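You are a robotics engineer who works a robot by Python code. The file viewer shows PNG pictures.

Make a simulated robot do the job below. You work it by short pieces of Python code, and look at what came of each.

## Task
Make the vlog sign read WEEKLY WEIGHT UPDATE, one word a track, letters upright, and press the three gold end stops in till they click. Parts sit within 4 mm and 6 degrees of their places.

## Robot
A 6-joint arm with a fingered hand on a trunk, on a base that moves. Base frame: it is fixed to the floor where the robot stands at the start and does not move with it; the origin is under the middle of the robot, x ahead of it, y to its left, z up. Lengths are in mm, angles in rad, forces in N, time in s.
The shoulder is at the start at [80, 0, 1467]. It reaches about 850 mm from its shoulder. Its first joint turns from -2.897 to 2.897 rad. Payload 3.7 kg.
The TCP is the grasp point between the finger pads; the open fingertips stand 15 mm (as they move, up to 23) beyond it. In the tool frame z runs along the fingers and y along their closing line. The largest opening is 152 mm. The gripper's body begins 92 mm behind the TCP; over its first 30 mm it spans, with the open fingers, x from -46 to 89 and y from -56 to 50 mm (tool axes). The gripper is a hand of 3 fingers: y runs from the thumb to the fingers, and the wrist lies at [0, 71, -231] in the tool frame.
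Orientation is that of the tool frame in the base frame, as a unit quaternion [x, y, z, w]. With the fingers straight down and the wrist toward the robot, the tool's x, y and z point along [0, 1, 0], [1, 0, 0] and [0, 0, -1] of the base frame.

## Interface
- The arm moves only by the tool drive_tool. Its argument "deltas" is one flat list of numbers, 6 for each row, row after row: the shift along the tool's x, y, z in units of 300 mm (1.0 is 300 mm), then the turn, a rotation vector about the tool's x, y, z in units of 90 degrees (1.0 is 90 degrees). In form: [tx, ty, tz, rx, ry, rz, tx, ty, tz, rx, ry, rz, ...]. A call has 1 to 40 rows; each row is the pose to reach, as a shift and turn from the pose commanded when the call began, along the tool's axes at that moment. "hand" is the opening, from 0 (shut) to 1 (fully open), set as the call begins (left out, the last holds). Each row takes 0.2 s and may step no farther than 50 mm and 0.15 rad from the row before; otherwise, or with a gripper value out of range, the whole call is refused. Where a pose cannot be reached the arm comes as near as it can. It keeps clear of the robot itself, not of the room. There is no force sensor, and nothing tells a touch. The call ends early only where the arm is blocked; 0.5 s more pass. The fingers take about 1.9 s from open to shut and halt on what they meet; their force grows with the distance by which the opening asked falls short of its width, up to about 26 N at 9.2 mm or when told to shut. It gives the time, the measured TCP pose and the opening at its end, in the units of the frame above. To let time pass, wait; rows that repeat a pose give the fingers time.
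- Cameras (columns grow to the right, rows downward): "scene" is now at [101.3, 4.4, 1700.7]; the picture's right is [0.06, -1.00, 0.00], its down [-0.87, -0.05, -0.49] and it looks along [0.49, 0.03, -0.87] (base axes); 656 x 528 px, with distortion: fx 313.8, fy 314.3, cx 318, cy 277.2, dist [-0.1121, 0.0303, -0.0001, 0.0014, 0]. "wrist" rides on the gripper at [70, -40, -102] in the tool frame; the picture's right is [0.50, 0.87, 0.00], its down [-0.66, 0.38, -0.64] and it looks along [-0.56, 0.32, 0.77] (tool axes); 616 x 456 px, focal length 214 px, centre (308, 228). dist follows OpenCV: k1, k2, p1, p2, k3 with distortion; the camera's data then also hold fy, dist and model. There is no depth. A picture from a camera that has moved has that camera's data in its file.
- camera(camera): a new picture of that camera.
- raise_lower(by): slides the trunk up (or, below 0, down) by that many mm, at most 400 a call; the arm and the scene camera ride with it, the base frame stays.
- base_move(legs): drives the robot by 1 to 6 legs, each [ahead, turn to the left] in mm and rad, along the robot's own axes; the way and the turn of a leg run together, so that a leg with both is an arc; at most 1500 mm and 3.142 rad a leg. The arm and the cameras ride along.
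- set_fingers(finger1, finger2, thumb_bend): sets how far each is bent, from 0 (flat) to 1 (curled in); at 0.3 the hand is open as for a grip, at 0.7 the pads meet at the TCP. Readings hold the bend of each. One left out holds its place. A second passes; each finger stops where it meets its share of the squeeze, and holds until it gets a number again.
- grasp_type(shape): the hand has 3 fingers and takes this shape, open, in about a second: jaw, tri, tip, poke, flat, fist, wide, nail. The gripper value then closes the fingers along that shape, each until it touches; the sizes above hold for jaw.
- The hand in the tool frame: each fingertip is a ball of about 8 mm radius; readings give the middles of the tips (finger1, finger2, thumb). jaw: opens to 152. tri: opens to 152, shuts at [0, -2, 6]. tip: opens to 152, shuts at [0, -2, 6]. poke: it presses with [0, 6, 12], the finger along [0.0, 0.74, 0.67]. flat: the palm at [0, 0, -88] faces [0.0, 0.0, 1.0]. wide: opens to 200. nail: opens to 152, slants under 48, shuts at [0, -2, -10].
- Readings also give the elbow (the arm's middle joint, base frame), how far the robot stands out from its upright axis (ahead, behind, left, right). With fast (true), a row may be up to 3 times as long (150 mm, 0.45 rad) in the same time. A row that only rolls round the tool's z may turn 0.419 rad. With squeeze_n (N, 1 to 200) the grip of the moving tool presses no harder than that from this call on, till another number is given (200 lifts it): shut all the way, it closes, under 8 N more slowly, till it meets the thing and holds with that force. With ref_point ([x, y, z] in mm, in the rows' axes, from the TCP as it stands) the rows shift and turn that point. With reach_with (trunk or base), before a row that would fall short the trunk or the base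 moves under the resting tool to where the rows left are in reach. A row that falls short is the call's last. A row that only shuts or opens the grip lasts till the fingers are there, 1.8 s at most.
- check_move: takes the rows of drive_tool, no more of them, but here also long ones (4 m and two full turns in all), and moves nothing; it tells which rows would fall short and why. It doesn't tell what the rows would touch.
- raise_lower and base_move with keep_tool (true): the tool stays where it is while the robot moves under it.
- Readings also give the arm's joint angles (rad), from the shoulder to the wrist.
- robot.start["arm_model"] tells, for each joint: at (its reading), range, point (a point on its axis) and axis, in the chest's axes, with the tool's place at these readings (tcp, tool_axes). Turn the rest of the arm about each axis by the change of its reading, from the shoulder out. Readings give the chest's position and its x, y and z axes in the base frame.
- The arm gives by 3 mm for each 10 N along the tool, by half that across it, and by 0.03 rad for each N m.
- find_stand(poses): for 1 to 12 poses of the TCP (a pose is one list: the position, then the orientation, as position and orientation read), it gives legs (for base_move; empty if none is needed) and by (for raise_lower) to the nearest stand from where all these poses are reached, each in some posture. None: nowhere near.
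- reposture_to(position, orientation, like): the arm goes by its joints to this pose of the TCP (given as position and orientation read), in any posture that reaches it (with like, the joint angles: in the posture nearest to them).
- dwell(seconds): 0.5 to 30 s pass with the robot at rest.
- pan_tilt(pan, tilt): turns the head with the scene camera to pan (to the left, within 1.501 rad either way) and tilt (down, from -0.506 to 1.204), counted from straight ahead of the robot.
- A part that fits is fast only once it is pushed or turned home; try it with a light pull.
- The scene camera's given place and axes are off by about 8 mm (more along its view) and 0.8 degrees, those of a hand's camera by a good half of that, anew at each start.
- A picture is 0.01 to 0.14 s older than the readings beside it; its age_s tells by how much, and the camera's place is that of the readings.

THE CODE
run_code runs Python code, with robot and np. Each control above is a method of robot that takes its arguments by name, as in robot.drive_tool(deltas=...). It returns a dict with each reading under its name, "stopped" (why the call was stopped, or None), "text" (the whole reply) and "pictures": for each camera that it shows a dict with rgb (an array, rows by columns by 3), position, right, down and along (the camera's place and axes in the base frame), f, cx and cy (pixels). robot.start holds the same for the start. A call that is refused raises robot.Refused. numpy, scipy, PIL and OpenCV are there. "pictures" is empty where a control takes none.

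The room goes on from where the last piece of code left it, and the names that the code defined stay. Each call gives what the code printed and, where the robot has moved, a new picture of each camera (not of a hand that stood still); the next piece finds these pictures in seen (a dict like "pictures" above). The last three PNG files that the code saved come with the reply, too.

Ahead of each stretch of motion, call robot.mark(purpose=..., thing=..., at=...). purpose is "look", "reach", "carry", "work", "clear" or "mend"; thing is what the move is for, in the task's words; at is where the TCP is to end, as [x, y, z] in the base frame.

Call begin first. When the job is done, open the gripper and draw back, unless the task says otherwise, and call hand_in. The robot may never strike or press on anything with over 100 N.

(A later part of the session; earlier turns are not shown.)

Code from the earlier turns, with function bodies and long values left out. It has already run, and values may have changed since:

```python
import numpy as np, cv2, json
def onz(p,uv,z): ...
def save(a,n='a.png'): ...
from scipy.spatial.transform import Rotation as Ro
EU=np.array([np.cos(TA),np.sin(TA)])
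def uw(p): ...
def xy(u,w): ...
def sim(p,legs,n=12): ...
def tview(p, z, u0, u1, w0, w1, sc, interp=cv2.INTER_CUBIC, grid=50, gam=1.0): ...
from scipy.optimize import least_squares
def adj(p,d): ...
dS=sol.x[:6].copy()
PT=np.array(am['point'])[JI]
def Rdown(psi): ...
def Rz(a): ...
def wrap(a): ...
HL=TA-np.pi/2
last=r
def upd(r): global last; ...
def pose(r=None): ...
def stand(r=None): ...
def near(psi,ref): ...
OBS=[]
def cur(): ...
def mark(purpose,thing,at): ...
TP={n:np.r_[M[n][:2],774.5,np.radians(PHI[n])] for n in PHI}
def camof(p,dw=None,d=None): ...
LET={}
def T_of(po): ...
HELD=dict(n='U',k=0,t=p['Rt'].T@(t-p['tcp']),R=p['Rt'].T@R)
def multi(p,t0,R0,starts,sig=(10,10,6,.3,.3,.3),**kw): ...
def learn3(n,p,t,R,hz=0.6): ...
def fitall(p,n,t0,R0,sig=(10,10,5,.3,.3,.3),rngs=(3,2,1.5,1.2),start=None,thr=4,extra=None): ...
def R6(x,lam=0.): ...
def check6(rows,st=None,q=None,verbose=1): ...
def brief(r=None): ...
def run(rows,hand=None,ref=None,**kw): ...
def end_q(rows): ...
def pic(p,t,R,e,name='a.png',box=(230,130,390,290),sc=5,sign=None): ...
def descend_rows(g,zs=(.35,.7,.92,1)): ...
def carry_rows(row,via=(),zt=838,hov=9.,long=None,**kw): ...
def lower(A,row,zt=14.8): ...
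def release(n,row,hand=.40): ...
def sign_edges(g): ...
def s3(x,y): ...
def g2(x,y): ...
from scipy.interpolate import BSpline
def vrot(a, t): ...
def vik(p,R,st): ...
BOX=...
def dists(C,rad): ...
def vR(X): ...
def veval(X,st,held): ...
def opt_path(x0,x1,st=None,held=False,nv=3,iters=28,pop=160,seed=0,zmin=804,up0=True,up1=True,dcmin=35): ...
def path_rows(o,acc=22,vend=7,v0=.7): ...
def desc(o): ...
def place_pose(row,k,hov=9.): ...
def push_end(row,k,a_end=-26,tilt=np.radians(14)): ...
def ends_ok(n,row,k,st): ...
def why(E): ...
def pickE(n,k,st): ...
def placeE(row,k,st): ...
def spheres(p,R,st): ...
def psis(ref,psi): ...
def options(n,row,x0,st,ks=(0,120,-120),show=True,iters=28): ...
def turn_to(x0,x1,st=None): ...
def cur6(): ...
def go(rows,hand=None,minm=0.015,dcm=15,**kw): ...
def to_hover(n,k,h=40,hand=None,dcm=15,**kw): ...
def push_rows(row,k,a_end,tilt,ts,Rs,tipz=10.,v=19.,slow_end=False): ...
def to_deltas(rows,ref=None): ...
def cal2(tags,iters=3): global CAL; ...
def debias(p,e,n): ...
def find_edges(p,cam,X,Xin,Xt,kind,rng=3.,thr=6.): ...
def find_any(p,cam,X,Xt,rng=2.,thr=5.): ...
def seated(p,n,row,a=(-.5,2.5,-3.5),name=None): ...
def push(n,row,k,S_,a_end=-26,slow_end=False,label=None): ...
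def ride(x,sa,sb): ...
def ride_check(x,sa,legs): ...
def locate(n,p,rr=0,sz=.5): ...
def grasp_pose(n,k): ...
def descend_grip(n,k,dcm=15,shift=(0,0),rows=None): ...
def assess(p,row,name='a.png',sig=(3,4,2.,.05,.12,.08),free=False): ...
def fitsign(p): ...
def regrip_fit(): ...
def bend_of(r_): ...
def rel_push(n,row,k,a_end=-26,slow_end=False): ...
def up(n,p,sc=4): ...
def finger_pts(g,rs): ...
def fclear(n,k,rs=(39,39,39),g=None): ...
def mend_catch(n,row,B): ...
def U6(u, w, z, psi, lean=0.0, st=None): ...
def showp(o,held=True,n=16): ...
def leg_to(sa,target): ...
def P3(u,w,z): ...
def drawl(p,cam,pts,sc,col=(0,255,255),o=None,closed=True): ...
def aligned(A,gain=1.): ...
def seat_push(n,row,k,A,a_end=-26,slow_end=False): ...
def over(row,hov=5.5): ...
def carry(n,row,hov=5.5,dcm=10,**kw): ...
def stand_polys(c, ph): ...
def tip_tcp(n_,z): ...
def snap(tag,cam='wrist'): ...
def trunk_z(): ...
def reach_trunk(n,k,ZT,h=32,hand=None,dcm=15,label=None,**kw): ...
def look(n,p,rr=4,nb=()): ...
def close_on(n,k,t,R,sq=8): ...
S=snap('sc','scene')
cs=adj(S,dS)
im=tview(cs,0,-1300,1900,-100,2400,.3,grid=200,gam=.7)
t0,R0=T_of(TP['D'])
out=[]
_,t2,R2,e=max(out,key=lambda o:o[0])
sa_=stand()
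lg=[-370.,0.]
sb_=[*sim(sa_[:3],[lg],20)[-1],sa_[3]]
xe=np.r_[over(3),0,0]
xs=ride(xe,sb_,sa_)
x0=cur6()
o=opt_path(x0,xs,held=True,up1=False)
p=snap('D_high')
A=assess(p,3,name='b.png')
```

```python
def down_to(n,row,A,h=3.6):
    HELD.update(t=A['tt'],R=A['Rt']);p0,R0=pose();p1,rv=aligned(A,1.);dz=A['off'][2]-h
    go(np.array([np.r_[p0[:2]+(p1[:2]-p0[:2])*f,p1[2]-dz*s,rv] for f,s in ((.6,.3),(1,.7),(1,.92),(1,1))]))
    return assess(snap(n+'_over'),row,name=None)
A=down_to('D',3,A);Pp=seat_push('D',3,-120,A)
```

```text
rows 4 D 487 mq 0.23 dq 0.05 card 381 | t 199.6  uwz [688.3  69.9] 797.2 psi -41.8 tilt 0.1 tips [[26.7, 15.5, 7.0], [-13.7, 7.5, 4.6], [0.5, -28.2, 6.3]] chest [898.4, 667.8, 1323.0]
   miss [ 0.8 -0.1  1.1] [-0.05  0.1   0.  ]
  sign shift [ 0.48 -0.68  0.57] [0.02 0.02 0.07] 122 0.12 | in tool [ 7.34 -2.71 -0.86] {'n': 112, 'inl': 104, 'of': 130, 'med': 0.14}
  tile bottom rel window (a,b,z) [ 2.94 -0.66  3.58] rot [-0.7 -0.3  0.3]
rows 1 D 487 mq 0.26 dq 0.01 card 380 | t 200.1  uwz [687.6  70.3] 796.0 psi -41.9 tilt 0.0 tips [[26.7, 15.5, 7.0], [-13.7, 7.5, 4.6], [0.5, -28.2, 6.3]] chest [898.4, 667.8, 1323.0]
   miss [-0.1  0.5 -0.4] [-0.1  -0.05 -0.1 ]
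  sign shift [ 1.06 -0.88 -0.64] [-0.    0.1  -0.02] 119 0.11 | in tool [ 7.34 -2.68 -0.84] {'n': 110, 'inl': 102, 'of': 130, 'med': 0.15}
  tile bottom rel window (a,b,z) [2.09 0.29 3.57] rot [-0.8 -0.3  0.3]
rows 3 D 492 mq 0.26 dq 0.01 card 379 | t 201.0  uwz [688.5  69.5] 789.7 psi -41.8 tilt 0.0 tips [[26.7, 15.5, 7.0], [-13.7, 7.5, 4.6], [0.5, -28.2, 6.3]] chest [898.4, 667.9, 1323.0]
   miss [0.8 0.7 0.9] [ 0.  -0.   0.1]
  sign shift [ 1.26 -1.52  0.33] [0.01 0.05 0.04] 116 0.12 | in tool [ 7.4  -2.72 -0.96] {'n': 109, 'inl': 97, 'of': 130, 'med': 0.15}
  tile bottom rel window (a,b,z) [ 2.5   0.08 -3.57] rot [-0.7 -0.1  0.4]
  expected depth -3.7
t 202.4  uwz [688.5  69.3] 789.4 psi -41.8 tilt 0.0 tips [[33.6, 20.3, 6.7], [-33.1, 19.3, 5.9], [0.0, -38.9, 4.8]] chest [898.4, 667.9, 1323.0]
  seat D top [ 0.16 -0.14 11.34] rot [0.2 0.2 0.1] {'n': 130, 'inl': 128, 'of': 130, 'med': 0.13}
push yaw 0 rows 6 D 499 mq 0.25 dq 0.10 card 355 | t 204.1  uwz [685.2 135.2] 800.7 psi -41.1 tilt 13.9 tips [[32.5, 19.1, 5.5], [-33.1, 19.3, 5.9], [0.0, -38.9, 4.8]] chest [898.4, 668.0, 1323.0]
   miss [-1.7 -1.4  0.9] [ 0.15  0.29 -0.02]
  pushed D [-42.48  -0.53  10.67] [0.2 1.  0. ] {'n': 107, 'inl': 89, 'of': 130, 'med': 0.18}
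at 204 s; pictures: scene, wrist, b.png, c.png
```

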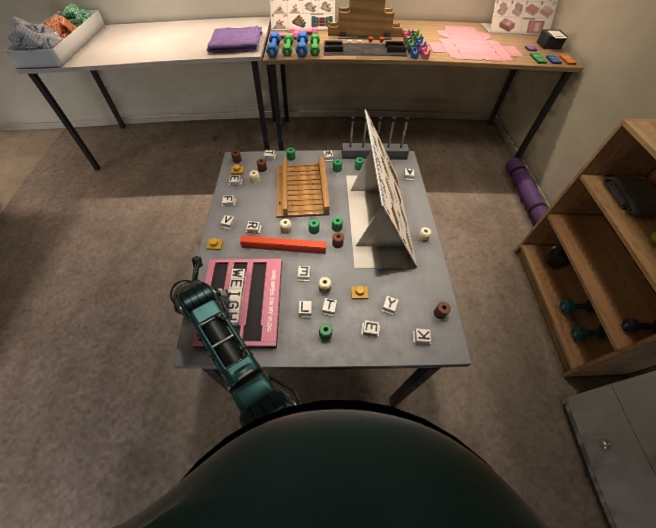

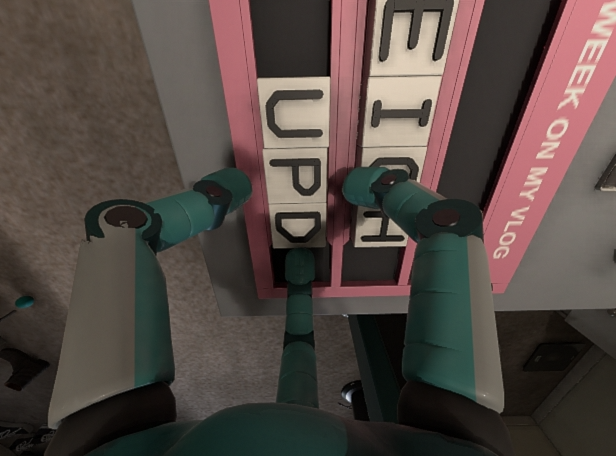

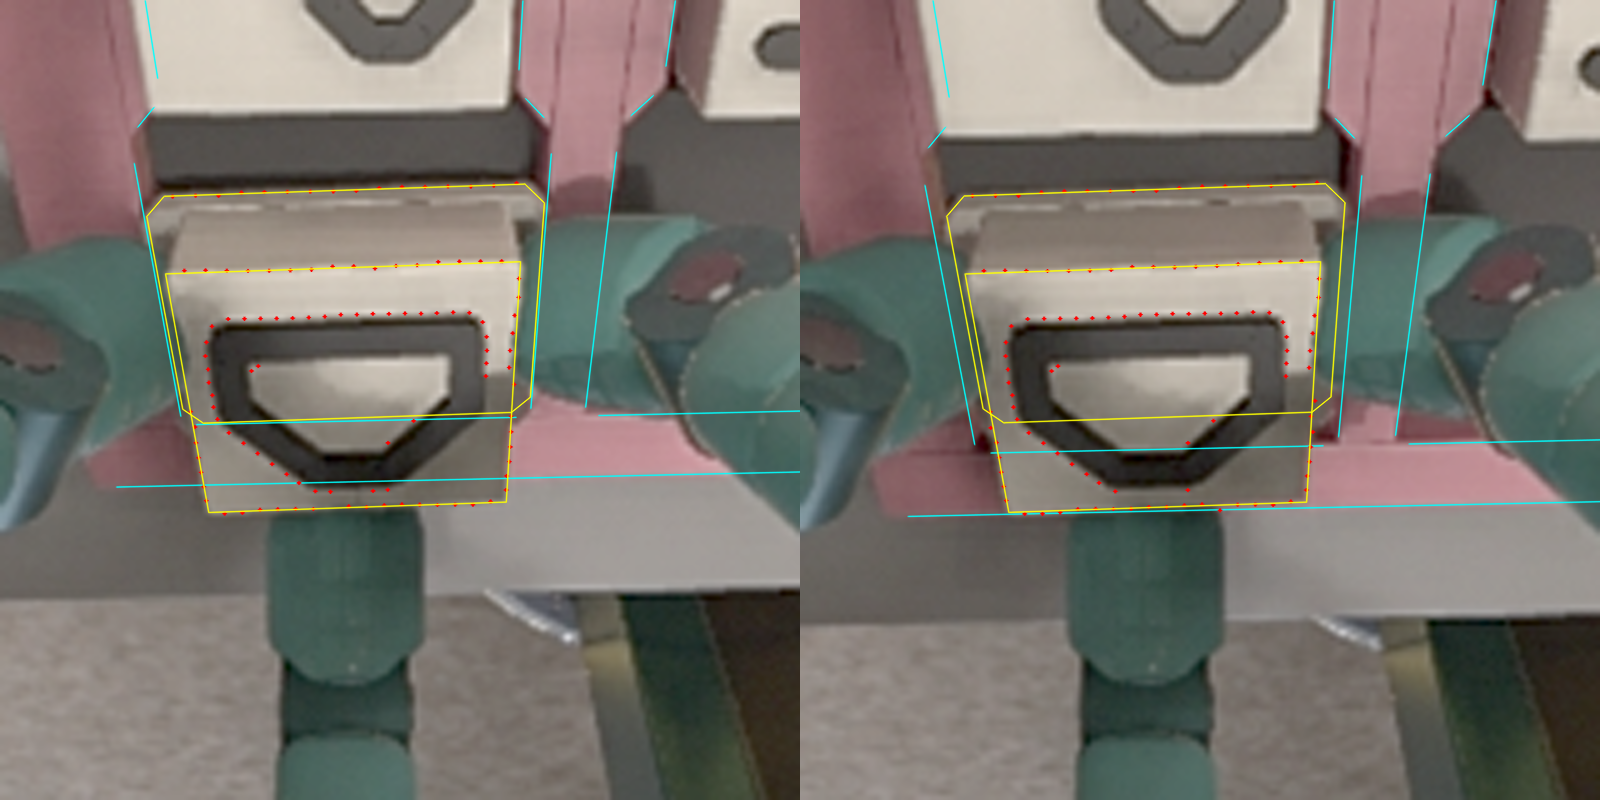

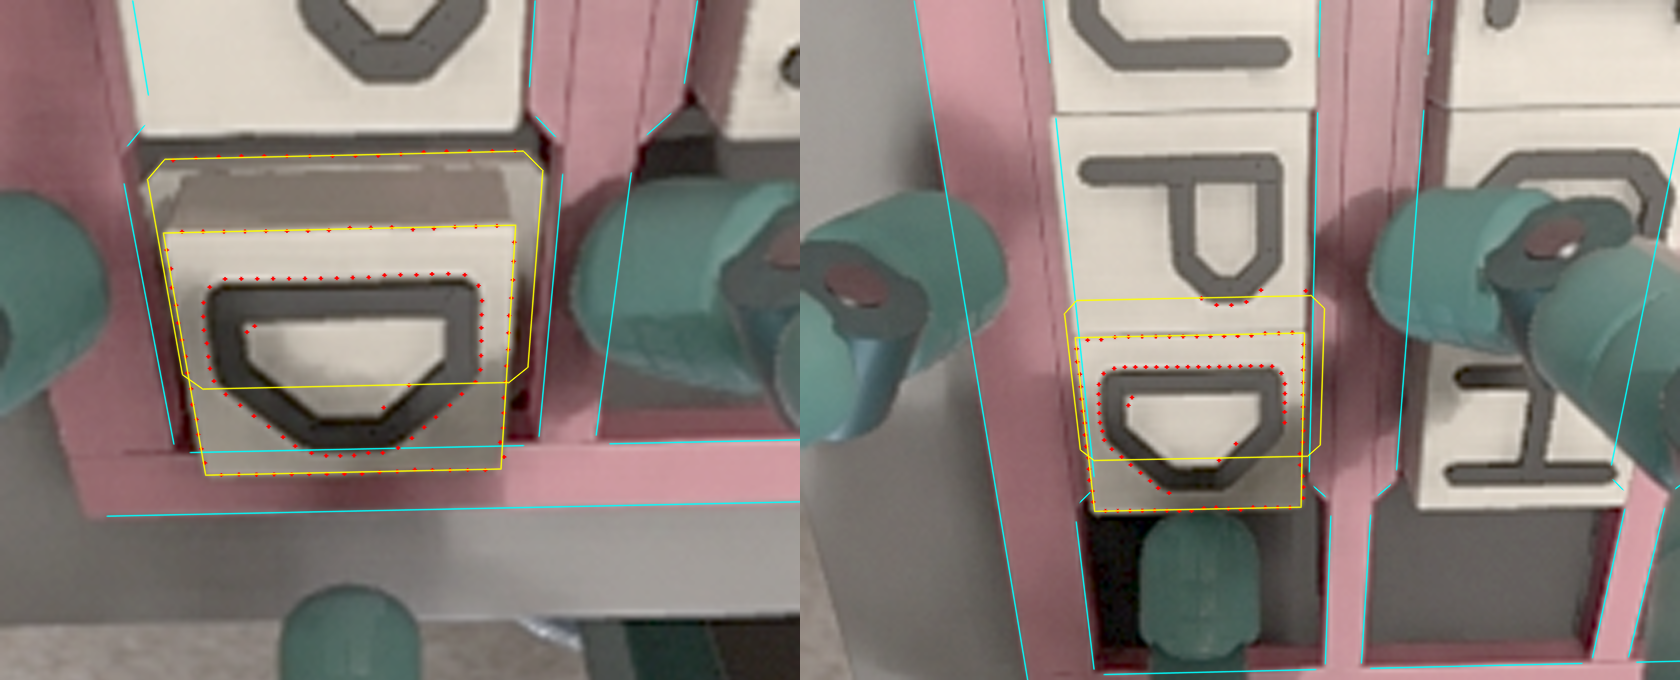

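```python
r_=options('T1',2,cur6(),stand())
for k in (0,120,-120): print(k,fclear('T1',k),np.round(pickE('T1',k,stand())['q'][0],2),np.round(placeE(2,k,stand())['q'][0],2))
```

```text
T1 0 ends # j [554.11   0.12  -0.21]
T1 120 turns [-42. 283.] | T 8 pen 0.0 card 97 col 158 mq 0.27 D 500 tilt 14 | T 37 pen 0.0 card 101 col 161 mq 0.06 D 595 tilt 17
T1 -120 ends j # [588.28  -0.15   0.4 ]
0 [(np.float64(14.5), 'roller378,86'), (np.float64(-8.0), 'roller377,228'), (np.float64(30.3), 'st1')] [-0.18  0.49  1.09 -0.68 -1.77 -1.34] [-0.62  0.57  1.06  0.41 -2.21  0.66]
120 [(np.float64(30.3), 'st1'), (np.float64(14.5), 'roller378,86'), (np.float64(-8.0), 'roller377,228')] [ 0.05  0.22  1.51  0.31 -1.1   2.65] [-0.87  0.4   1.35 -0.71 -1.86 -1.5 ]
-120 [(np.float64(-8.0), 'roller377,228'), (np.float64(30.3), 'st1'), (np.float64(14.5), 'roller378,86')] [ 0.07  0.68  0.74  0.4  -1.99  0.64] [-0.62  0.17  1.69  0.35 -1.25  2.6 ]
at 204 s; pictures: none, as the robot has not moved
```

```python
TP.pop('H180',None)
REM=['A','T1','T2','E4','W2','E1','E2','K','L','Y']
for n in REM: print(n,[(float(a),b) for a,b in fclear(n,0)],[(float(a),b) for a,b in fclear(n,0,(34,34,24))])
HF=HL-np.pi/2
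def base_ok(b):
    legsxy=np.array([xy(39,40),xy(737,40),xy(39,842),xy(737,842)]);dl=np.linalg.norm(legsxy-b[:2],axis=1).min()
    cu=uw(np.array([Rz(b[2])[:2,:2]@c+b[:2] for c in ([-60,105],[-60,-105],[-205,105],[-205,-105],[-60,0])]));dt=np.linalg.norm(cu-np.clip(cu,[0,0],[780,882]),axis=1).min()
    return dl,dt
print(base_ok(np.r_[xy(361,14),HL-.1026]))
def feas(E,dcm=12): return E['D'].max()<601 and E['mq'].min()>.045 and E['dc'].min()>dcm and E['col'].min()>45 and E['r'].min()>80
for w0 in (375,440,505):
  for z in (1476,1400,1330,1270):
    st=[*xy(765,w0),HF,z];s=f'{w0} {z} '
    for n in REM[1:]: s+=n+':'+''.join(why(pickE(n,k,st)) for k in (0,120,-120))+' '
    for r in (1,2,3): s+=f'r{r}:'+''.join(why(placeE(r,k,st)) for k in (0,120,-120))+' '
    print(s)
```

```text
A [(47.5, 'rack'), (124.7, 'rack'), (84.7, 'rack')] [(50.5, 'rack'), (120.1, 'rack'), (85.7, 'rack')]
T1 [(14.5, 'roller378,86'), (-8.0, 'roller377,228'), (30.3, 'st1')] [(17.1, 'roller378,86'), (-3.1, 'roller377,228'), (35.2, 'st1')]
T2 [(62.9, 'roller718,817'), (23.8, 'roller504,826'), (-3.0, 'roller611,759')] [(60.2, 'roller611,759'), (26.1, 'roller504,826'), (6.6, 'roller611,759')]
E4 [(23.9, 'st3'), (9.1, 'roller631,694'), (26.6, 'F')] [(24.9, 'st3'), (12.4, 'roller631,694'), (36.9, 'F')]
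W2 [(30.9, 'rack'), (6.2, 'roller324,757'), (30.5, 'frame')] [(32.8, 'rack'), (10.3, 'roller324,757'), (31.8, 'frame')]
E1 [(32.4, 'bar'), (19.4, 'roller377,228'), (5.6, 'sign')] [(36.0, 'bar'), (21.8, 'roller377,228'), (16.6, 'sign')]
E2 [(55.9, 'T1'), (36.5, 'Y'), (93.6, 'roller378,86')] [(60.1, 'T1'), (39.8, 'Y'), (89.8, 'Y')]
K [(66.8, 'roller53,147'), (71.2, 'E2'), (32.6, 'roller53,147')] [(65.5, 'roller53,147'), (74.8, 'E2'), (36.8, 'roller53,147')]
L [(47.2, 'sign'), (46.9, 'roller377,228'), (-9.2, 'T1')] [(49.3, 'roller378,86'), (46.9, 'roller377,228'), (1.1, 'T1')]
Y [(19.6, 'E2'), (49.2, 'st1'), (47.9, 'K')] [(23.6, 'E2'), (49.7, 'st1'), (54.7, 'K')]
(np.float64(323.0479840519052), np.float64(34.93036498636533))
375 1476 T1:#RR T2:RRR E4:R## W2:RRR E1:j## E2:RRR K:RRR L:#R# Y:RRR r1:### r2:### r3:j## 
375 1400 T1:#j# T2:R## E4:j## W2:RRR E1:j## E2:RRR K:RRR L:#j# Y:RRR r1:##j r2:#jj r3:jjj 
375 1330 T1:#j# T2:R## E4:j## W2:RRc E1:j## E2:##R K:RRR L:#j# Y:jRR r1:#jj r2:#jj r3:jjj 
375 1270 T1:#jj T2:j## E4:j## W2:RRc E1:j#j E2:##R K:RRR L:#jj Y:jRR r1:#jj r2:#jj r3:jjj 
440 1476 T1:#RR T2:R#R E4:j## W2:RRR E1:### E2:RRR K:RRR L:#R# Y:RRR r1:#RR r2:#RR r3:jRR 
440 1400 T1:#R# T2:R## E4:j## W2:RRc E1:j## E2:RRR K:RRR L:#R# Y:RRR r1:##j r2:#jj r3:jjj 
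440 1330 T1:#j# T2:j## E4:j## W2:RRc E1:j#j E2:RRR K:RRR L:#j# Y:jRR r1:#jj r2:#jj r3:jjj 
440 1270 T1:#jj T2:j## E4:j## W2:Rcc E1:j#j E2:##R K:RRR L:#j# Y:jRR r1:#jj r2:jjj r3:jjj 
505 1476 T1:RRR T2:R## E4:j## W2:RRR E1:R## E2:RRR K:RRR L:RRR Y:RRR r1:#RR r2:#RR r3:jRR 
505 1400 T1:#RR T2:j## E4:j## W2:RRc E1:j## E2:RRR K:RRR L:#R# Y:RRR r1:#RR r2:jRR r3:jRR 
505 1330 T1:#R# T2:j## E4:j## W2:Rcc E1:j#j E2:RRR K:RRR L:#j# Y:RRR r1:#jj r2:jjj r3:jjj 
505 1270 T1:#j# T2:j## E4:j## W2:jjc E1:j#j E2:RRR K:RRR L:#j# Y:#RR r1:#jj r2:jjj r3:jjj
at 204 s; pictures: none, as the robot has not moved
```

```python
ZS=np.arange(1240,1479,8.)
def okE(E,dcm=8): return E['D'].max()<601.5 and E['mq'].min()>.035 and E['dc'].min()>dcm and E['col'].min()>45 and E['r'].min()>80
def rng_(f):
    z=[z for z in ZS if f(z)];return '%d-%d'%(min(z),max(z)) if z else '-'
def table(b,names,rows=(1,2,3)):
    s=''
    for n in names: s+='   '+n+': '+' / '.join(rng_(lambda z:okE(pickE(n,k,[*b,z]))) for k in (0,120,-120))+'\n'
    for r in rows: s+=f'   r{r}: '+' / '.join(rng_(lambda z:okE(placeE(r,k,[*b,z]))) for k in (0,120,-120))+'\n'
    return s
for u0,w0,dh in ((765,380,0),(765,410,0),(765,440,0),(765,480,0),(850,380,0)):
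    b=np.r_[xy(u0,w0),HF+dh];print(u0,w0,dh,np.round(base_ok(b)));print(table(b,['T1','T2','E4','W2','E1','L']))
for k in (0,120,-120):
    g=grasp_pose('W2',k);C,rad,D,q=spheres(g[:3],Rdown(g[3]),[*xy(765,440),HF,1380]);print(k,round(D),np.round(q,2),[round(dists(C[i:i+1],rad[i:i+1])) for i in range(len(C))])
```

```text
765 380 0 [341.  45.]
   T1: 1240-1472 / - / 1328-1440
   T2: - / 1240-1432 / 1240-1416
   E4: 1472-1472 / 1240-1472 / 1240-1472
   W2: - / - / -
   E1: - / 1240-1472 / 1312-1472
   L: 1240-1472 / - / 1288-1472
   r1: 1240-1472 / 1392-1472 / 1464-1472
   r2: 1240-1472 / 1432-1472 / 1464-1472
   r3: - / 1448-1472 / 1448-1472

765 410 0 [371.  45.]
   T1: 1240-1472 / - / 1304-1424
   T2: - / 1240-1464 / 1240-1440
   E4: - / 1240-1472 / 1240-1472
   W2: - / 1240-1248 / -
   E1: 1472-1472 / 1240-1472 / 1328-1472
   L: 1240-1472 / - / 1264-1472
   r1: 1240-1472 / 1384-1472 / 1448-1456
   r2: 1264-1472 / 1416-1472 / 1448-1472
   r3: - / 1440-1472 / 1440-1472

765 440 0 [401.  45.]
   T1: 1240-1472 / - / 1280-1408
   T2: - / 1240-1472 / 1240-1464
   E4: - / 1248-1472 / 1240-1472
   W2: - / 1248-1296 / -
   E1: 1464-1472 / 1240-1472 / 1344-1472
   L: 1240-1472 / - / 1240-1472
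   r1: 1240-1472 / 1376-1456 / 1424-1424
   r2: 1312-1472 / 1408-1464 / 1432-1448
   r3: - / 1424-1456 / 1424-1456

765 480 0 [363.  45.]
   T1: 1240-1448 / - / 1248-1384
   T2: - / 1240-1472 / 1240-1472
   E4: - / 1256-1472 / 1240-1472
   W2: - / 1272-1352 / -
   E1: 1448-1472 / 1240-1472 / 1352-1472
   L: 1240-1472 / - / 1240-1448
   r1: 1240-1472 / 1360-1416 / -
   r2: 1376-1472 / 1384-1424 / 1400-1400
   r3: - / 1400-1416 / 1400-1416

850 380 0 [358. 130.]
   T1: 1240-1448 / - / 1288-1352
   T2: - / 1240-1416 / 1240-1376
   E4: 1472-1472 / 1240-1472 / 1280-1472
   W2: - / - / -
   E1: - / 1240-1472 / 1264-1472
   L: 1240-1472 / - / 1280-1432
   r1: 1240-1472 / 1320-1472 / -
   r2: 1240-1472 / 1376-1472 / 1456-1464
   r3: 1240-1472 / 1416-1472 / 1464-1472

0 672 [-0.79  0.87  0.25  0.41 -1.69  0.59] [46, 41, 48, 54, 20, 24, 37, 58, 34, 32, 36, 61, 38, 115, 100, 24, 20, 401, 346, 291, 231, 194, 152, 112, 80, 63, 36]
120 644 [-1.01  0.84  0.25 -0.66 -1.41 -1.  ] [34, 32, 36, 61, 46, 41, 48, 54, 20, 24, 37, 58, 38, 63, 96, 56, 78, 415, 368, 321, 270, 245, 216, 193, 177, 142, 103]
-120 576 [-0.83  0.47  0.89  0.34 -0.72  2.61] [20, 24, 37, 58, 34, 32, 36, 61, 46, 41, 48, 54, 38, -13, 12, 53, 77, 403, 352, 305, 247, 236, 207, 179, 149, 118, 90]
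at 204 s; pictures: none, as the robot has not moved
```

```python
def okA(b,z,k):
    g=np.r_[grasp_pose('A',k),0,0];E=veval(np.array([g,g+[0,0,30,0,0,0]]),[*b,z],False)
    return E['D'].max()<599 and E['mq'].min()>.05 and E['col'].min()>45
for u0 in (-300,-330):
  for w0 in (450,550,650,750):
    for dh in (0,.35):
      b=np.r_[xy(u0,w0),HL+dh];g=grasp_pose('A',120)
      print(u0,w0,dh,np.round(base_ok(b)),[rng_(lambda z:okA(b,z,k)) for k in (0,120,-120)],np.round(vik(g[:3],Rdown(g[3]),[*b,1432])[0],2))
for k in (0,120,-120):
    g=grasp_pose('A',k);C,rad,D,q=spheres(g[:3],Rdown(g[3]),[*xy(-300,650),HL,1432]);print(k,round(D),np.round(q,2),[round(dists(C[i:i+1],rad[i:i+1])) for i in range(len(C))])
b=np.r_[xy(765,455),HF];print(table(b,['T1','T2','E4','W2','E1']))
```

```text
-300 450 0 [518. 195.] ['1240-1472', '-', '1304-1424'] [-0.99  0.72  0.25  0.35 -1.59  0.45]
-300 450 0.35 [518. 222.] ['1240-1472', '-', '1312-1448'] [-0.6   0.7   0.25  0.32 -1.58  0.41]
-300 550 0 [447. 195.] ['1312-1472', '1400-1424', '1368-1440'] [-1.19  0.55  0.53  0.46 -1.62  0.65]
-300 550 0.35 [447. 222.] ['1248-1472', '1416-1448', '1376-1464'] [-0.8   0.41  0.79  0.44 -1.74  0.67]
-300 650 0 [390. 195.] ['1424-1472', '1384-1448', '1408-1440'] [-1.43  0.39  0.81  0.57 -1.62  0.9 ]
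-300 650 0.35 [390. 222.] ['1456-1472', '1392-1472', '1416-1464'] [-1.05  0.28  0.99  0.56 -1.69  0.92]
-300 750 0 [351. 195.] ['1240-1472', '1328-1448', '-'] [-1.68  0.38  0.83  0.66 -1.49  1.1 ]
-300 750 0.35 [351. 222.] ['1240-1472', '1336-1472', '1432-1440'] [-1.33  0.27  1.01  0.65 -1.55  1.14]
-330 450 0 [538. 225.] ['1240-1472', '-', '1296-1392'] [-1.02  0.75  0.25  0.37 -1.6   0.49]
-330 450 0.35 [538. 252.] ['1240-1472', '-', '1304-1416'] [-0.63  0.73  0.25  0.34 -1.59  0.45]
-330 550 0 [471. 225.] ['1360-1472', '1384-1400', '1352-1416'] [-1.21  0.7   0.25  0.47 -1.49  0.61]
-330 550 0.35 [471. 252.] ['1288-1472', '1400-1424', '1368-1440'] [-0.83  0.58  0.45  0.45 -1.59  0.63]
-330 650 0 [416. 225.] ['1432-1472', '1368-1424', '1384-1408'] [-1.44  0.58  0.47  0.58 -1.49  0.82]
-330 650 0.35 [416. 252.] ['1464-1472', '1384-1448', '1400-1440'] [-1.06  0.41  0.78  0.57 -1.62  0.89]
-330 750 0 [380. 225.] ['1240-1472', '1312-1424', '-'] [-1.67  0.56  0.5   0.67 -1.38  1.  ]
-330 750 0.35 [380. 252.] ['1240-1472', '1328-1448', '-'] [-1.32  0.39  0.81  0.65 -1.49  1.09]
0 518 [-1.62  0.02  1.34 -0.14 -0.68 -2.92] [57, 55, 55, 60, 41, 54, 70, 82, -5, -4, -2, 12, 41, 19, 42, 73, 89, 476, 423, 375, 328, 294, 255, 218, 181, 144, 109]
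120 583 [-1.43  0.39  0.81  0.57 -1.62  0.9 ] [-5, -4, -2, 12, 57, 55, 55, 60, 41, 54, 70, 82, 41, 21, 49, 52, 42, 456, 389, 322, 251, 217, 178, 142, 106, 75, 46]
-120 591 [-1.73  0.46  0.7  -0.48 -1.68 -0.72] [41, 54, 70, 82, -5, -4, -2, 12, 57, 55, 55, 60, 41, 128, 115, 57, 60, 459, 395, 331, 265, 239, 210, 185, 153, 107, 57]
   T1: 1240-1464 / - / 1264-1400
   T2: - / 1240-1472 / 1240-1472
   E4: - / 1248-1472 / 1240-1472
   W2: - / 1256-1320 / -
   E1: 1464-1472 / 1240-1472 / 1344-1472
   r1: 1240-1472 / 1376-1440 / -
   r2: 1336-1472 / 1400-1448 / 1424-1432
   r3: - / 1416-1440 / 1416-1440
at 204 s; pictures: none, as the robot has not moved
```

```python
NA=np.r_[xy(-308,675),HL];ZF=1428.
sa_=stand();h0=sa_[2];u0,w0=uw(sa_)
R_=348.;legs=[[0.,float(wrap(HF-h0))],[float(u0-(-308+R_)),0.],[R_*np.pi/2,np.pi/2]]
e_=sim(sa_[:3],legs,20)[-1];print(legs,np.round(uw(e_)),wrap(e_[2]-HL));fin=[float(675-uw(e_)[1]),0.]
dz=ZF-trunk_z();sa2=sa_[:3]+[sa_[3]+dz]
xA=np.r_[grasp_pose('A',120),0,0];xA[2]=850;xA[:2]-=12*EU
xs=ride(xA,[*NA,sa2[3]],sa2);x0=cur6()+[0,0,dz,0,0,0];xs=turn_to(x0,xs,sa2);print(np.round(uw(xs)),np.degrees([x0[3],xs[3]]),np.round(veval(np.array([xs]),sa2,False)['q'],2))
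for zz in (850,835,820): print(zz,veval(np.array([xs-[0,0,850-zz,0,0,0]]),sa2,False)['mq'])
ride_check(xs,sa2,legs+[fin])
print([np.round(base_ok(a)) for a in sim(sa_[:3],legs+[fin],4)])
```

```text
[[0.0, -1.4698923895202154], [359.9283865507162, 0.0], [546.637121724624, 1.5707963267948966]] [-308.   -4.] 2.220446049250313e-15
[ 750. -269.] [-41.82881589  98.21863026] [[-1.49  0.27  1.33  0.64 -1.91  1.18]]
850 [0.09269411]
835 [0.14165068]
820 [0.19298782]
ride: obstacle/leg/column clearance [ 39.  58. 203.] end base [-308.  675.] 0.0 hand [ 48. 723.]
[array([517., 359.]), array([517., 315.]), array([517., 276.]), array([517., 247.]), array([477., 247.]), array([432., 247.]), array([403., 247.]), array([392., 247.]), array([389., 252.]), array([381., 236.]), array([368., 223.]), array([352., 214.]), array([372., 205.]), array([459., 205.]), array([484., 205.]), array([386., 205.])]
at 204 s; pictures: none, as the robot has not moved
```

```python
mark("reach","letter A",grasp_pose('A',120))
upd(robot.raise_lower(by=float(dz)));brief()
x0=cur6();o=opt_path(x0,xs,up0=False,up1=False);print(desc(o));assert o['pen']<5
go(path_rows(o))
upd(robot.base_move(legs=[[float(a),float(b)] for a,b in legs]));brief();print(last['stopped'],np.round(uw(stand())),wrap(stand()[2]-HL))
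```

```text
t 205.9  uwz [685.6 135.7] 903.7 psi -41.1 tilt 13.9 tips [[32.5, 19.1, 5.5], [-33.1, 19.3, 5.9], [0.0, -38.9, 4.8]] chest [897.0, 667.6, 1427.9]
T 18 pen 0.0 card 382 col 123 mq 0.10 D 522 tilt 14
rows 21 D 522 mq 0.10 dq 0.11 card 388 | t 210.6  uwz [ 751.3 -269.5] 849.1 psi 98.1 tilt 0.5 tips [[32.5, 19.1, 5.5], [-33.1, 19.3, 5.9], [0.0, -38.9, 4.8]] chest [897.1, 667.7, 1427.9]
   miss [ 1.3  0.4 -0.9] [-0.44 -0.26 -0.07]
t 220.7  uwz [59.  36.7] 850.3 psi 103.4 tilt 0.3 tips [[32.5, 19.1, 5.5], [-33.1, 19.3, 5.9], [0.0, -38.9, 4.8]] chest [148.0, 463.8, 1428.2]
None [-300.  -12.] -0.007566364895050803
at 221 s; pictures: scene, wrist
```

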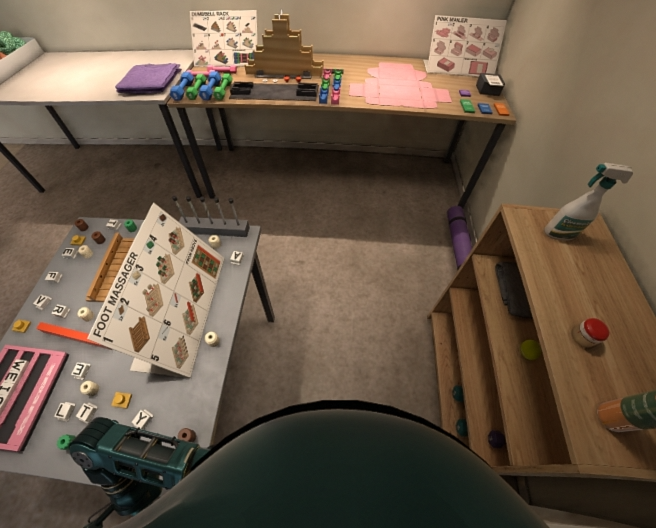

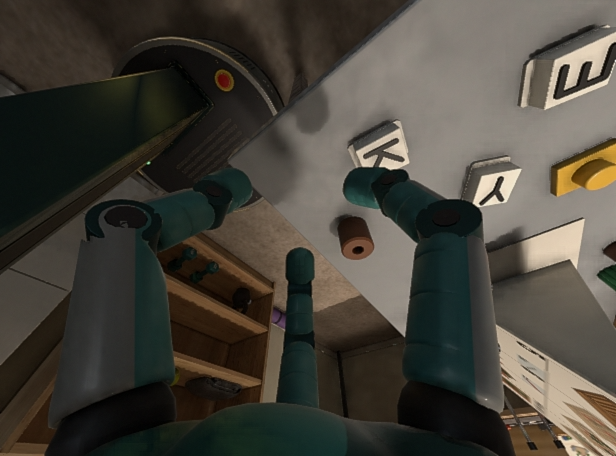

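```python
p=snap('corner');TPb={k_:v.copy() for k_,v in TP.items()}
for n in ('Y','E2','K'): t,R,e,info=locate(n,p,rr=6)
TP.update({k_:TPb[k_] for k_ in ('Y','E2','K')})
sa_=stand();lg,e=leg_to(sa_,NA)
f=lambda v:sim(sa_[:3],[v],20)[-1][:2]-NA[:2];lg=least_squares(f,[680,0]).x;print(lg)
c=ride_check(cur6(),sa_,[lg]);assert c[0]>25 and c[1]>40
upd(robot.base_move(legs=[[float(lg[0]),float(lg[1])]]));brief();print(last['stopped'],np.round(uw(stand())),wrap(stand()[2]-HL))
p=snap('A_high');info=look('A',p,8)
```

```text
Y uw [197.  168.2] yaw 146.3 z 773.1 moved [0.4 0.8] -0.1 46 64 0.19
   E2 uw [257.6  98.1] yaw 69.8 z 772.5 moved [ 3.1 -0.5] 0.1 70 86 0.19
   K uw [122.9  74.1] yaw -106.4 z 772.3 moved [ 5.4 -1.5] 1.0 37 50 0.13
[687.46152262  -0.00956426]
ride: obstacle/leg/column clearance [ 33.  49. 194.] end base [-308.  675.] -0.017 hand [ 50. 728.]
t 224.7  uwz [ 50.2 733.1] 849.5 psi 102.7 tilt 0.5 tips [[32.5, 19.1, 5.5], [-33.1, 19.3, 5.9], [0.0, -38.9, 4.8]] chest [11.6, -214.1, 1427.0]
None [-308.  679.] -0.017882342417768093
   A uw [ 50.9 720.2] yaw -18.6 z 771.8 moved [-1.6  2.2] -2.6 64 90 0.1
at 225 s; pictures: scene, wrist, a.png
```

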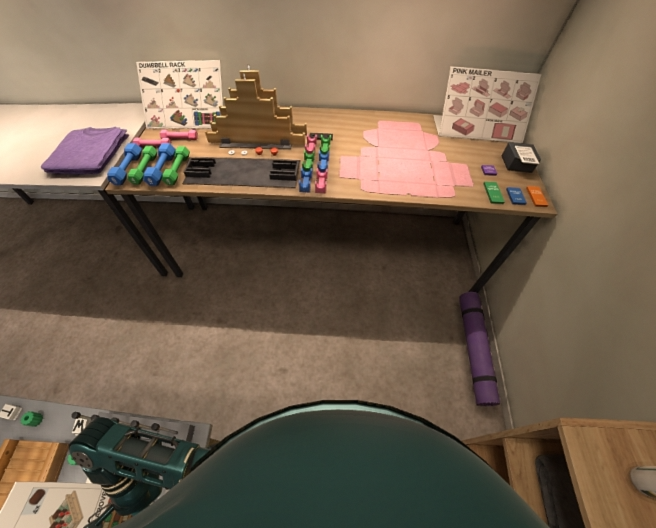

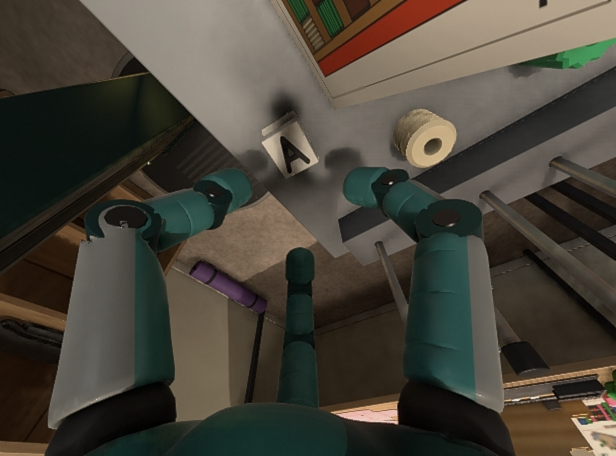

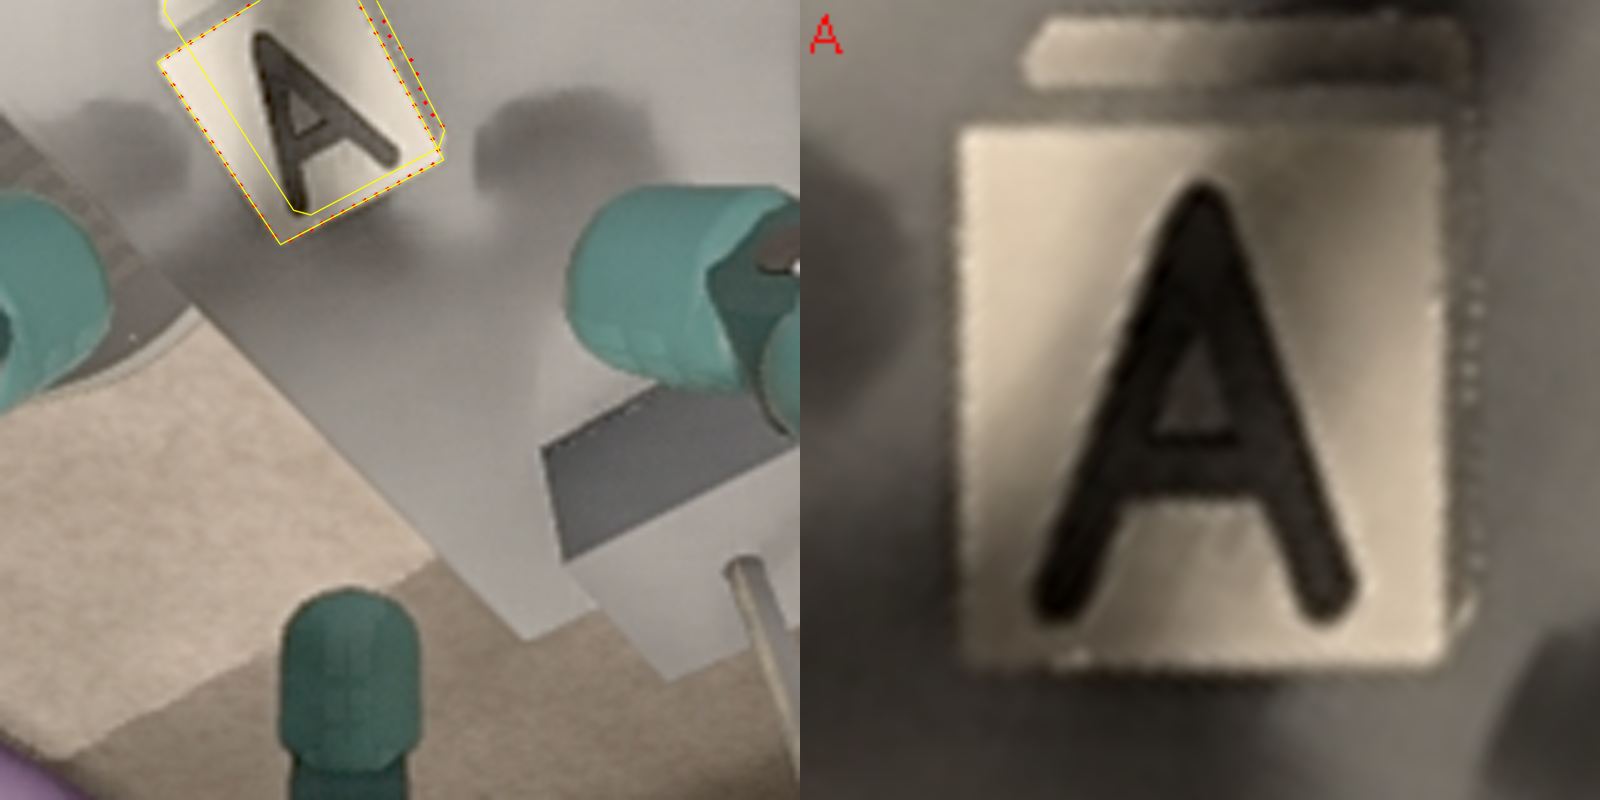

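```python
TP['E2'][:2]=xy(256.5,98);TP['K'][:2]=xy(121.5,74)
print('card corner',np.round(uw(onz(camof(p),[334,108],754.)),1))
g=grasp_pose('A',120);X=finger_pts(g,(22,39,39));print([round(dists(x,np.full(len(x),9.))) for x in X])
mark("reach","letter A",g)
upd(robot.set_fingers(finger1=bend_of(22)));brief()
p0,R0=pose();R1=Rdown(g[3]);rv=Ro.from_matrix(R0.T@R1).as_rotvec()
rows=np.array([np.r_[p0[:2]+(g[:2]-p0[:2])*f,p0[2]+(g[2]-p0[2])*s,Ro.from_matrix(R0@Ro.from_rotvec(rv*f).as_matrix()).as_rotvec()] for f,s in ((.35,.12),(.8,.38),(1,.64),(1,.85),(1,.96),(1,1))])
descend_grip('A',120,dcm=-8,rows=rows);print(HELD['ok'])
```

```text
card corner [[ 97.9 718.1]]
[9, 59, 42]
t 225.9  uwz [ 49.9 734.9] 849.4 psi 102.7 tilt 0.3 tips [[23.1, 13.4, 7.1], [-33.1, 19.3, 5.9], [0.0, -38.9, 4.8]] chest [9.8, -213.2, 1427.7]
rows 6 D 582 mq 0.14 dq 0.12 card -4 | t 227.4  uwz [ 57.3 720.9] 773.3 psi 101.6 tilt 0.3 tips [[20.4, 11.6, 5.0], [-33.1, 19.3, 5.9], [0.0, -38.9, 4.8]] chest [9.9, -213.5, 1427.7]
   miss [-1.4  0.7  0.3] [-0.34 -0.03  0.16]
   A uw [ 49.2 721. ] yaw -18.1 z 772.2 moved [-1.9 -0.4] 0.5 57 79 0.25
   in hand: ahead 8.1 side 1.2 z 1.1 letter 2
t 228.7  uwz [ 57.4 720.8] 773.2 psi 101.6 tilt 0.3 tips [[12.7, 7.3, 5.4], [-24.6, 14.4, 5.9], [-0.6, -29.5, 6.1]] chest [9.7, -213.4, 1427.7]
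t 229.7  uwz [ 57.5 720.9] 773.1 psi 101.6 tilt 0.3 tips [[13.5, 7.8, 6.9], [-26.3, 14.5, 5.8], [-0.1, -28.1, 6.6]] chest [9.8, -213.5, 1427.7]
held [-8.2  -3.51 -0.13] ahead 8.9 moved [-0.6  0.2  1.1] [-1.1 -1.6 -2.3] {'n': 62, 'inl': 50, 'of': 96, 'med': 0.16} r [15.6 30.  28.1] rc 15.0
True
at 230 s; pictures: scene, wrist, a.png
```

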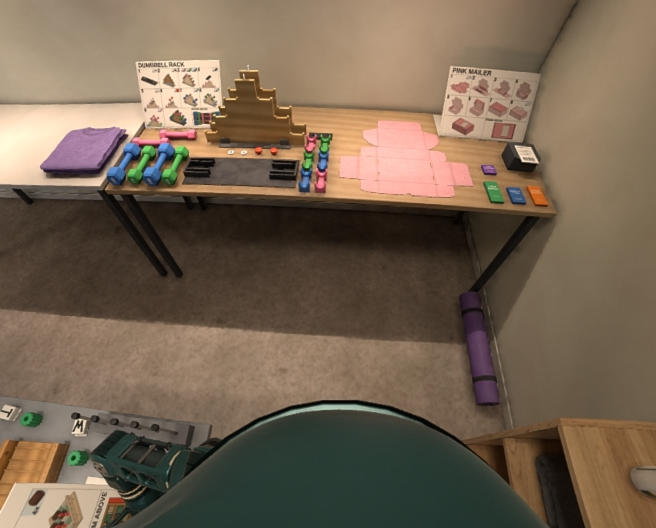

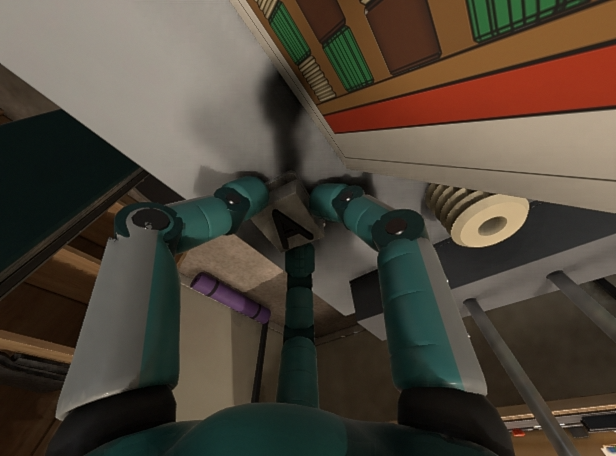

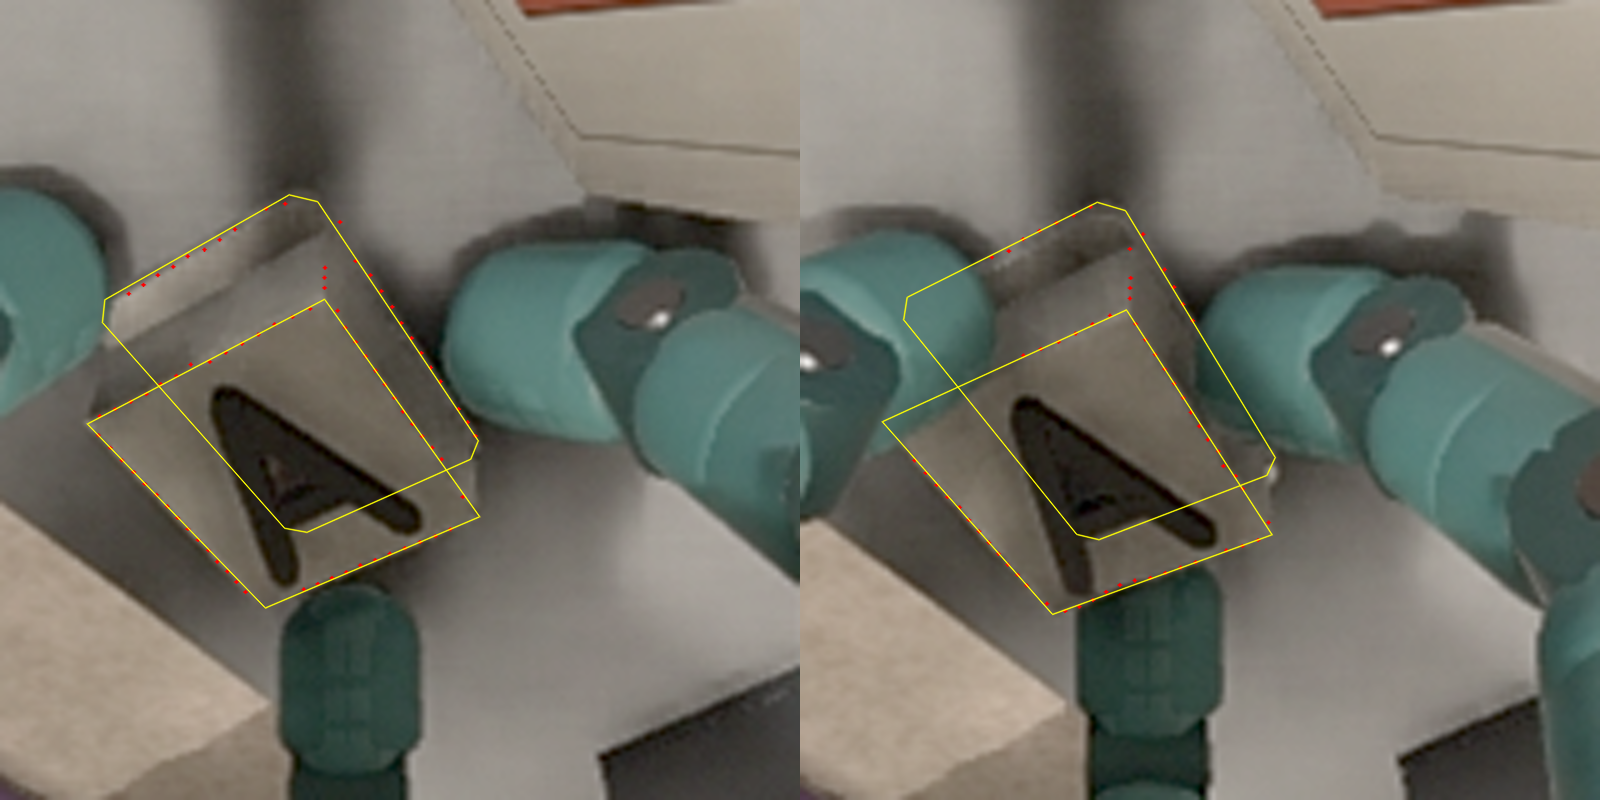

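```python
s_=stand();x0=cur6();sh=Rz(s_[2])@PT[1]+[s_[0],s_[1],s_[3]]
az0=np.arctan2(*(x0[:2]-sh[:2])[::-1]);az1=s_[2]+np.radians(5);x1=np.r_[sh[:2]+345*np.array([np.cos(az1),np.sin(az1)]),838,x0[3]+wrap(az1-az0),0,0]
print(np.round(uw(x1)),np.round(veval(np.array([x1]),s_,True)['q'],2))
o=opt_path(x0,x1,held=True,up1=False,dcmin=25,iters=40);print(desc(o));showp(o,n=10)
X=BSpline(o['kn'],o['Cp'],2)(np.linspace(0,1,60));rack=[]
for x in X:
    C,rad,D,q=spheres(x[:3],R6(x),s_);Q=np.c_[uw(C),C[:,2]];rack.append(min((np.linalg.norm(Q-np.clip(Q,lo,hi),axis=1)-rad).min() for lo,hi in BOX[3:]))
print('rack',min(rack))
```

```text
[-288. 1103.] [[ 0.1   0.22  1.35  0.64 -1.87  1.2 ]]
T 13 pen 0.0 card -4 col 122 mq 0.07 D 580 tilt 0
[ 58. 721.] 773 psi 102 tilt 0 [-1.52  0.39  0.84  0.61 -1.58  1.01] D 580 dc -4 col 122 elz 1125 r 396
[ 54. 727.] 814 psi 100 tilt 0 [-1.5   0.31  1.14  0.63 -1.75  1.14] D 547 dc 20 col 123 elz 1113 r 391
[ 43. 746.] 832 psi 95 tilt 0 [-1.44  0.25  1.29  0.65 -1.81  1.22] D 526 dc 48 col 125 elz 1105 r 377
[ 23. 775.] 831 psi 87 tilt 0 [-1.34  0.18  1.39  0.66 -1.82  1.27] D 511 dc 25 col 128 elz 1098 r 356
[ -6. 810.] 830 psi 79 tilt 0 [-1.21  0.09  1.49  0.67 -1.82  1.3 ] D 494 dc 8 col 129 elz 1091 r 329
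[-44. 850.] 828 psi 69 tilt 0 [-1.03  0.01  1.58  0.67 -1.84  1.29] D 477 dc 16 col 127 elz 1087 r 302
[-87. 894.] 827 psi 59 tilt 0 [-0.8  -0.04  1.64  0.66 -1.87  1.25] D 466 dc 56 col 125 elz 1085 r 284
[-133.  943.] 828 psi 47 tilt 0 [-0.54 -0.05  1.65  0.64 -1.9   1.2 ] D 465 dc 128 col 125 elz 1085 r 281
[-198. 1010.] 831 psi 31 tilt 0 [-0.22  0.02  1.58  0.63 -1.93  1.16] D 477 dc 221 col 135 elz 1087 r 305
[-288. 1103.] 838 psi 10 tilt 0 [ 0.1   0.22  1.35  0.64 -1.87  1.2 ] D 517 dc 341 col 163 elz 1103 r 371
rack -13.81730849276715
at 230 s; pictures: none, as the robot has not moved
```

```python
def manual(Cp,st=None):
    Cp=np.array([list(x)+[0]*(6-len(x)) for x in Cp],float);n=len(Cp);return dict(Cp=Cp,kn=np.r_[0,0,np.linspace(0,1,n-1),1,1],st=st or stand())
def rackc(o):
    out=[]
    for x in BSpline(o['kn'],o['Cp'],2)(np.linspace(0,1,60)):
        C,rad,D,q=spheres(x[:3],R6(x),o['st']);Q=np.c_[uw(C),C[:,2]];out.append(min((np.linalg.norm(Q-np.clip(Q,lo,hi),axis=1)-rad).min() for lo,hi in BOX[3:]))
    return min(out)
o=manual([x0,np.r_[x0[:2],828,x0[3]],np.r_[xy(-45,745),830,np.radians(88)],np.r_[xy(-110,930),830,np.radians(52)],x1]);showp(o,n=10);print(rackc(o));assert rackc(o)>25
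mark("carry","letter A",over(3)-[0,0,11,0]);go(path_rows(o),dcm=-6)
p=snap('A_held');t0,R0=p['tcp']+p['Rt']@HELD['t'],p['Rt']@HELD['R'];LET.pop('A')
out=multi(p,t0,R0,[((0,0,0),(0,0,0)),((1,0,0),(0,0,.02)),((-1,0,0),(0,0,-.02))],sig=(3,3,1,.03,.03,.06));_,t,R,info,e=out[0];print(np.round(p['Rt'].T@(t-p['tcp']),2),info,learn3('A',p,t,R))
save(regrip_fit(),'a.png')
```

```text
[ 58. 721.] 773 psi 102 tilt 0 [-1.52  0.39  0.84  0.61 -1.58  1.01] D 580 dc -4 col 122 elz 1125 r 396
[ 52. 722.] 804 psi 101 tilt 0 [-1.52  0.31  1.09  0.62 -1.71  1.11] D 554 dc 15 col 122 elz 1114 r 390
[ 35. 726.] 822 psi 99 tilt 0 [-1.5   0.23  1.28  0.64 -1.79  1.2 ] D 527 dc 40 col 122 elz 1103 r 371
[  6. 733.] 829 psi 95 tilt 0 [-1.46  0.12  1.45  0.66 -1.82  1.26] D 501 dc 70 col 122 elz 1093 r 339
[-26. 750.] 830 psi 89 tilt 0 [-1.39  0.02  1.58  0.67 -1.83  1.3 ] D 477 dc 60 col 121 elz 1087 r 304
[-54. 785.] 830 psi 81 tilt 0 [-1.23 -0.06  1.67  0.67 -1.84  1.3 ] D 460 dc 57 col 119 elz 1085 r 277
[-78. 837.] 830 psi 70 tilt 0 [-1.   -0.09  1.7   0.66 -1.87  1.26] D 454 dc 52 col 116 elz 1085 r 267
[-115.  908.] 831 psi 55 tilt 0 [-0.68 -0.08  1.69  0.65 -1.91  1.21] D 456 dc 89 col 121 elz 1085 r 272
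[-185.  997.] 834 psi 35 tilt 0 [-0.28  0.    1.62  0.63 -1.95  1.17] D 471 dc 208 col 133 elz 1087 r 299
[-288. 1103.] 838 psi 10 tilt 0 [ 0.1   0.22  1.35  0.64 -1.87  1.2 ] D 517 dc 341 col 163 elz 1103 r 371
31.964014862280365
rows 16 D 571 mq 0.06 dq 0.26 card 1 | t 233.4  uwz [-286.5 1101.5] 836.6 psi 9.8 tilt 0.3 tips [[13.5, 7.8, 6.9], [-26.3, 14.5, 5.8], [-0.1, -28.1, 6.6]] chest [9.8, -213.2, 1427.7]
   miss [ 1.5  1.2 -1.4] [ 0.25 -0.06  0.18]
[-8.06 -3.28  0.36] {'n': 70, 'inl': 50, 'of': 94, 'med': 0.16, 'sd': array([0.106, 0.123, 0.205, 0.004, 0.005, 0.003])} 0
held [-8.06 -3.29  0.37] [0.  0.3 0.6] {'n': 70, 'inl': 52, 'of': 94, 'med': 0.16}
at 233 s; pictures: scene, wrist, a.png
```

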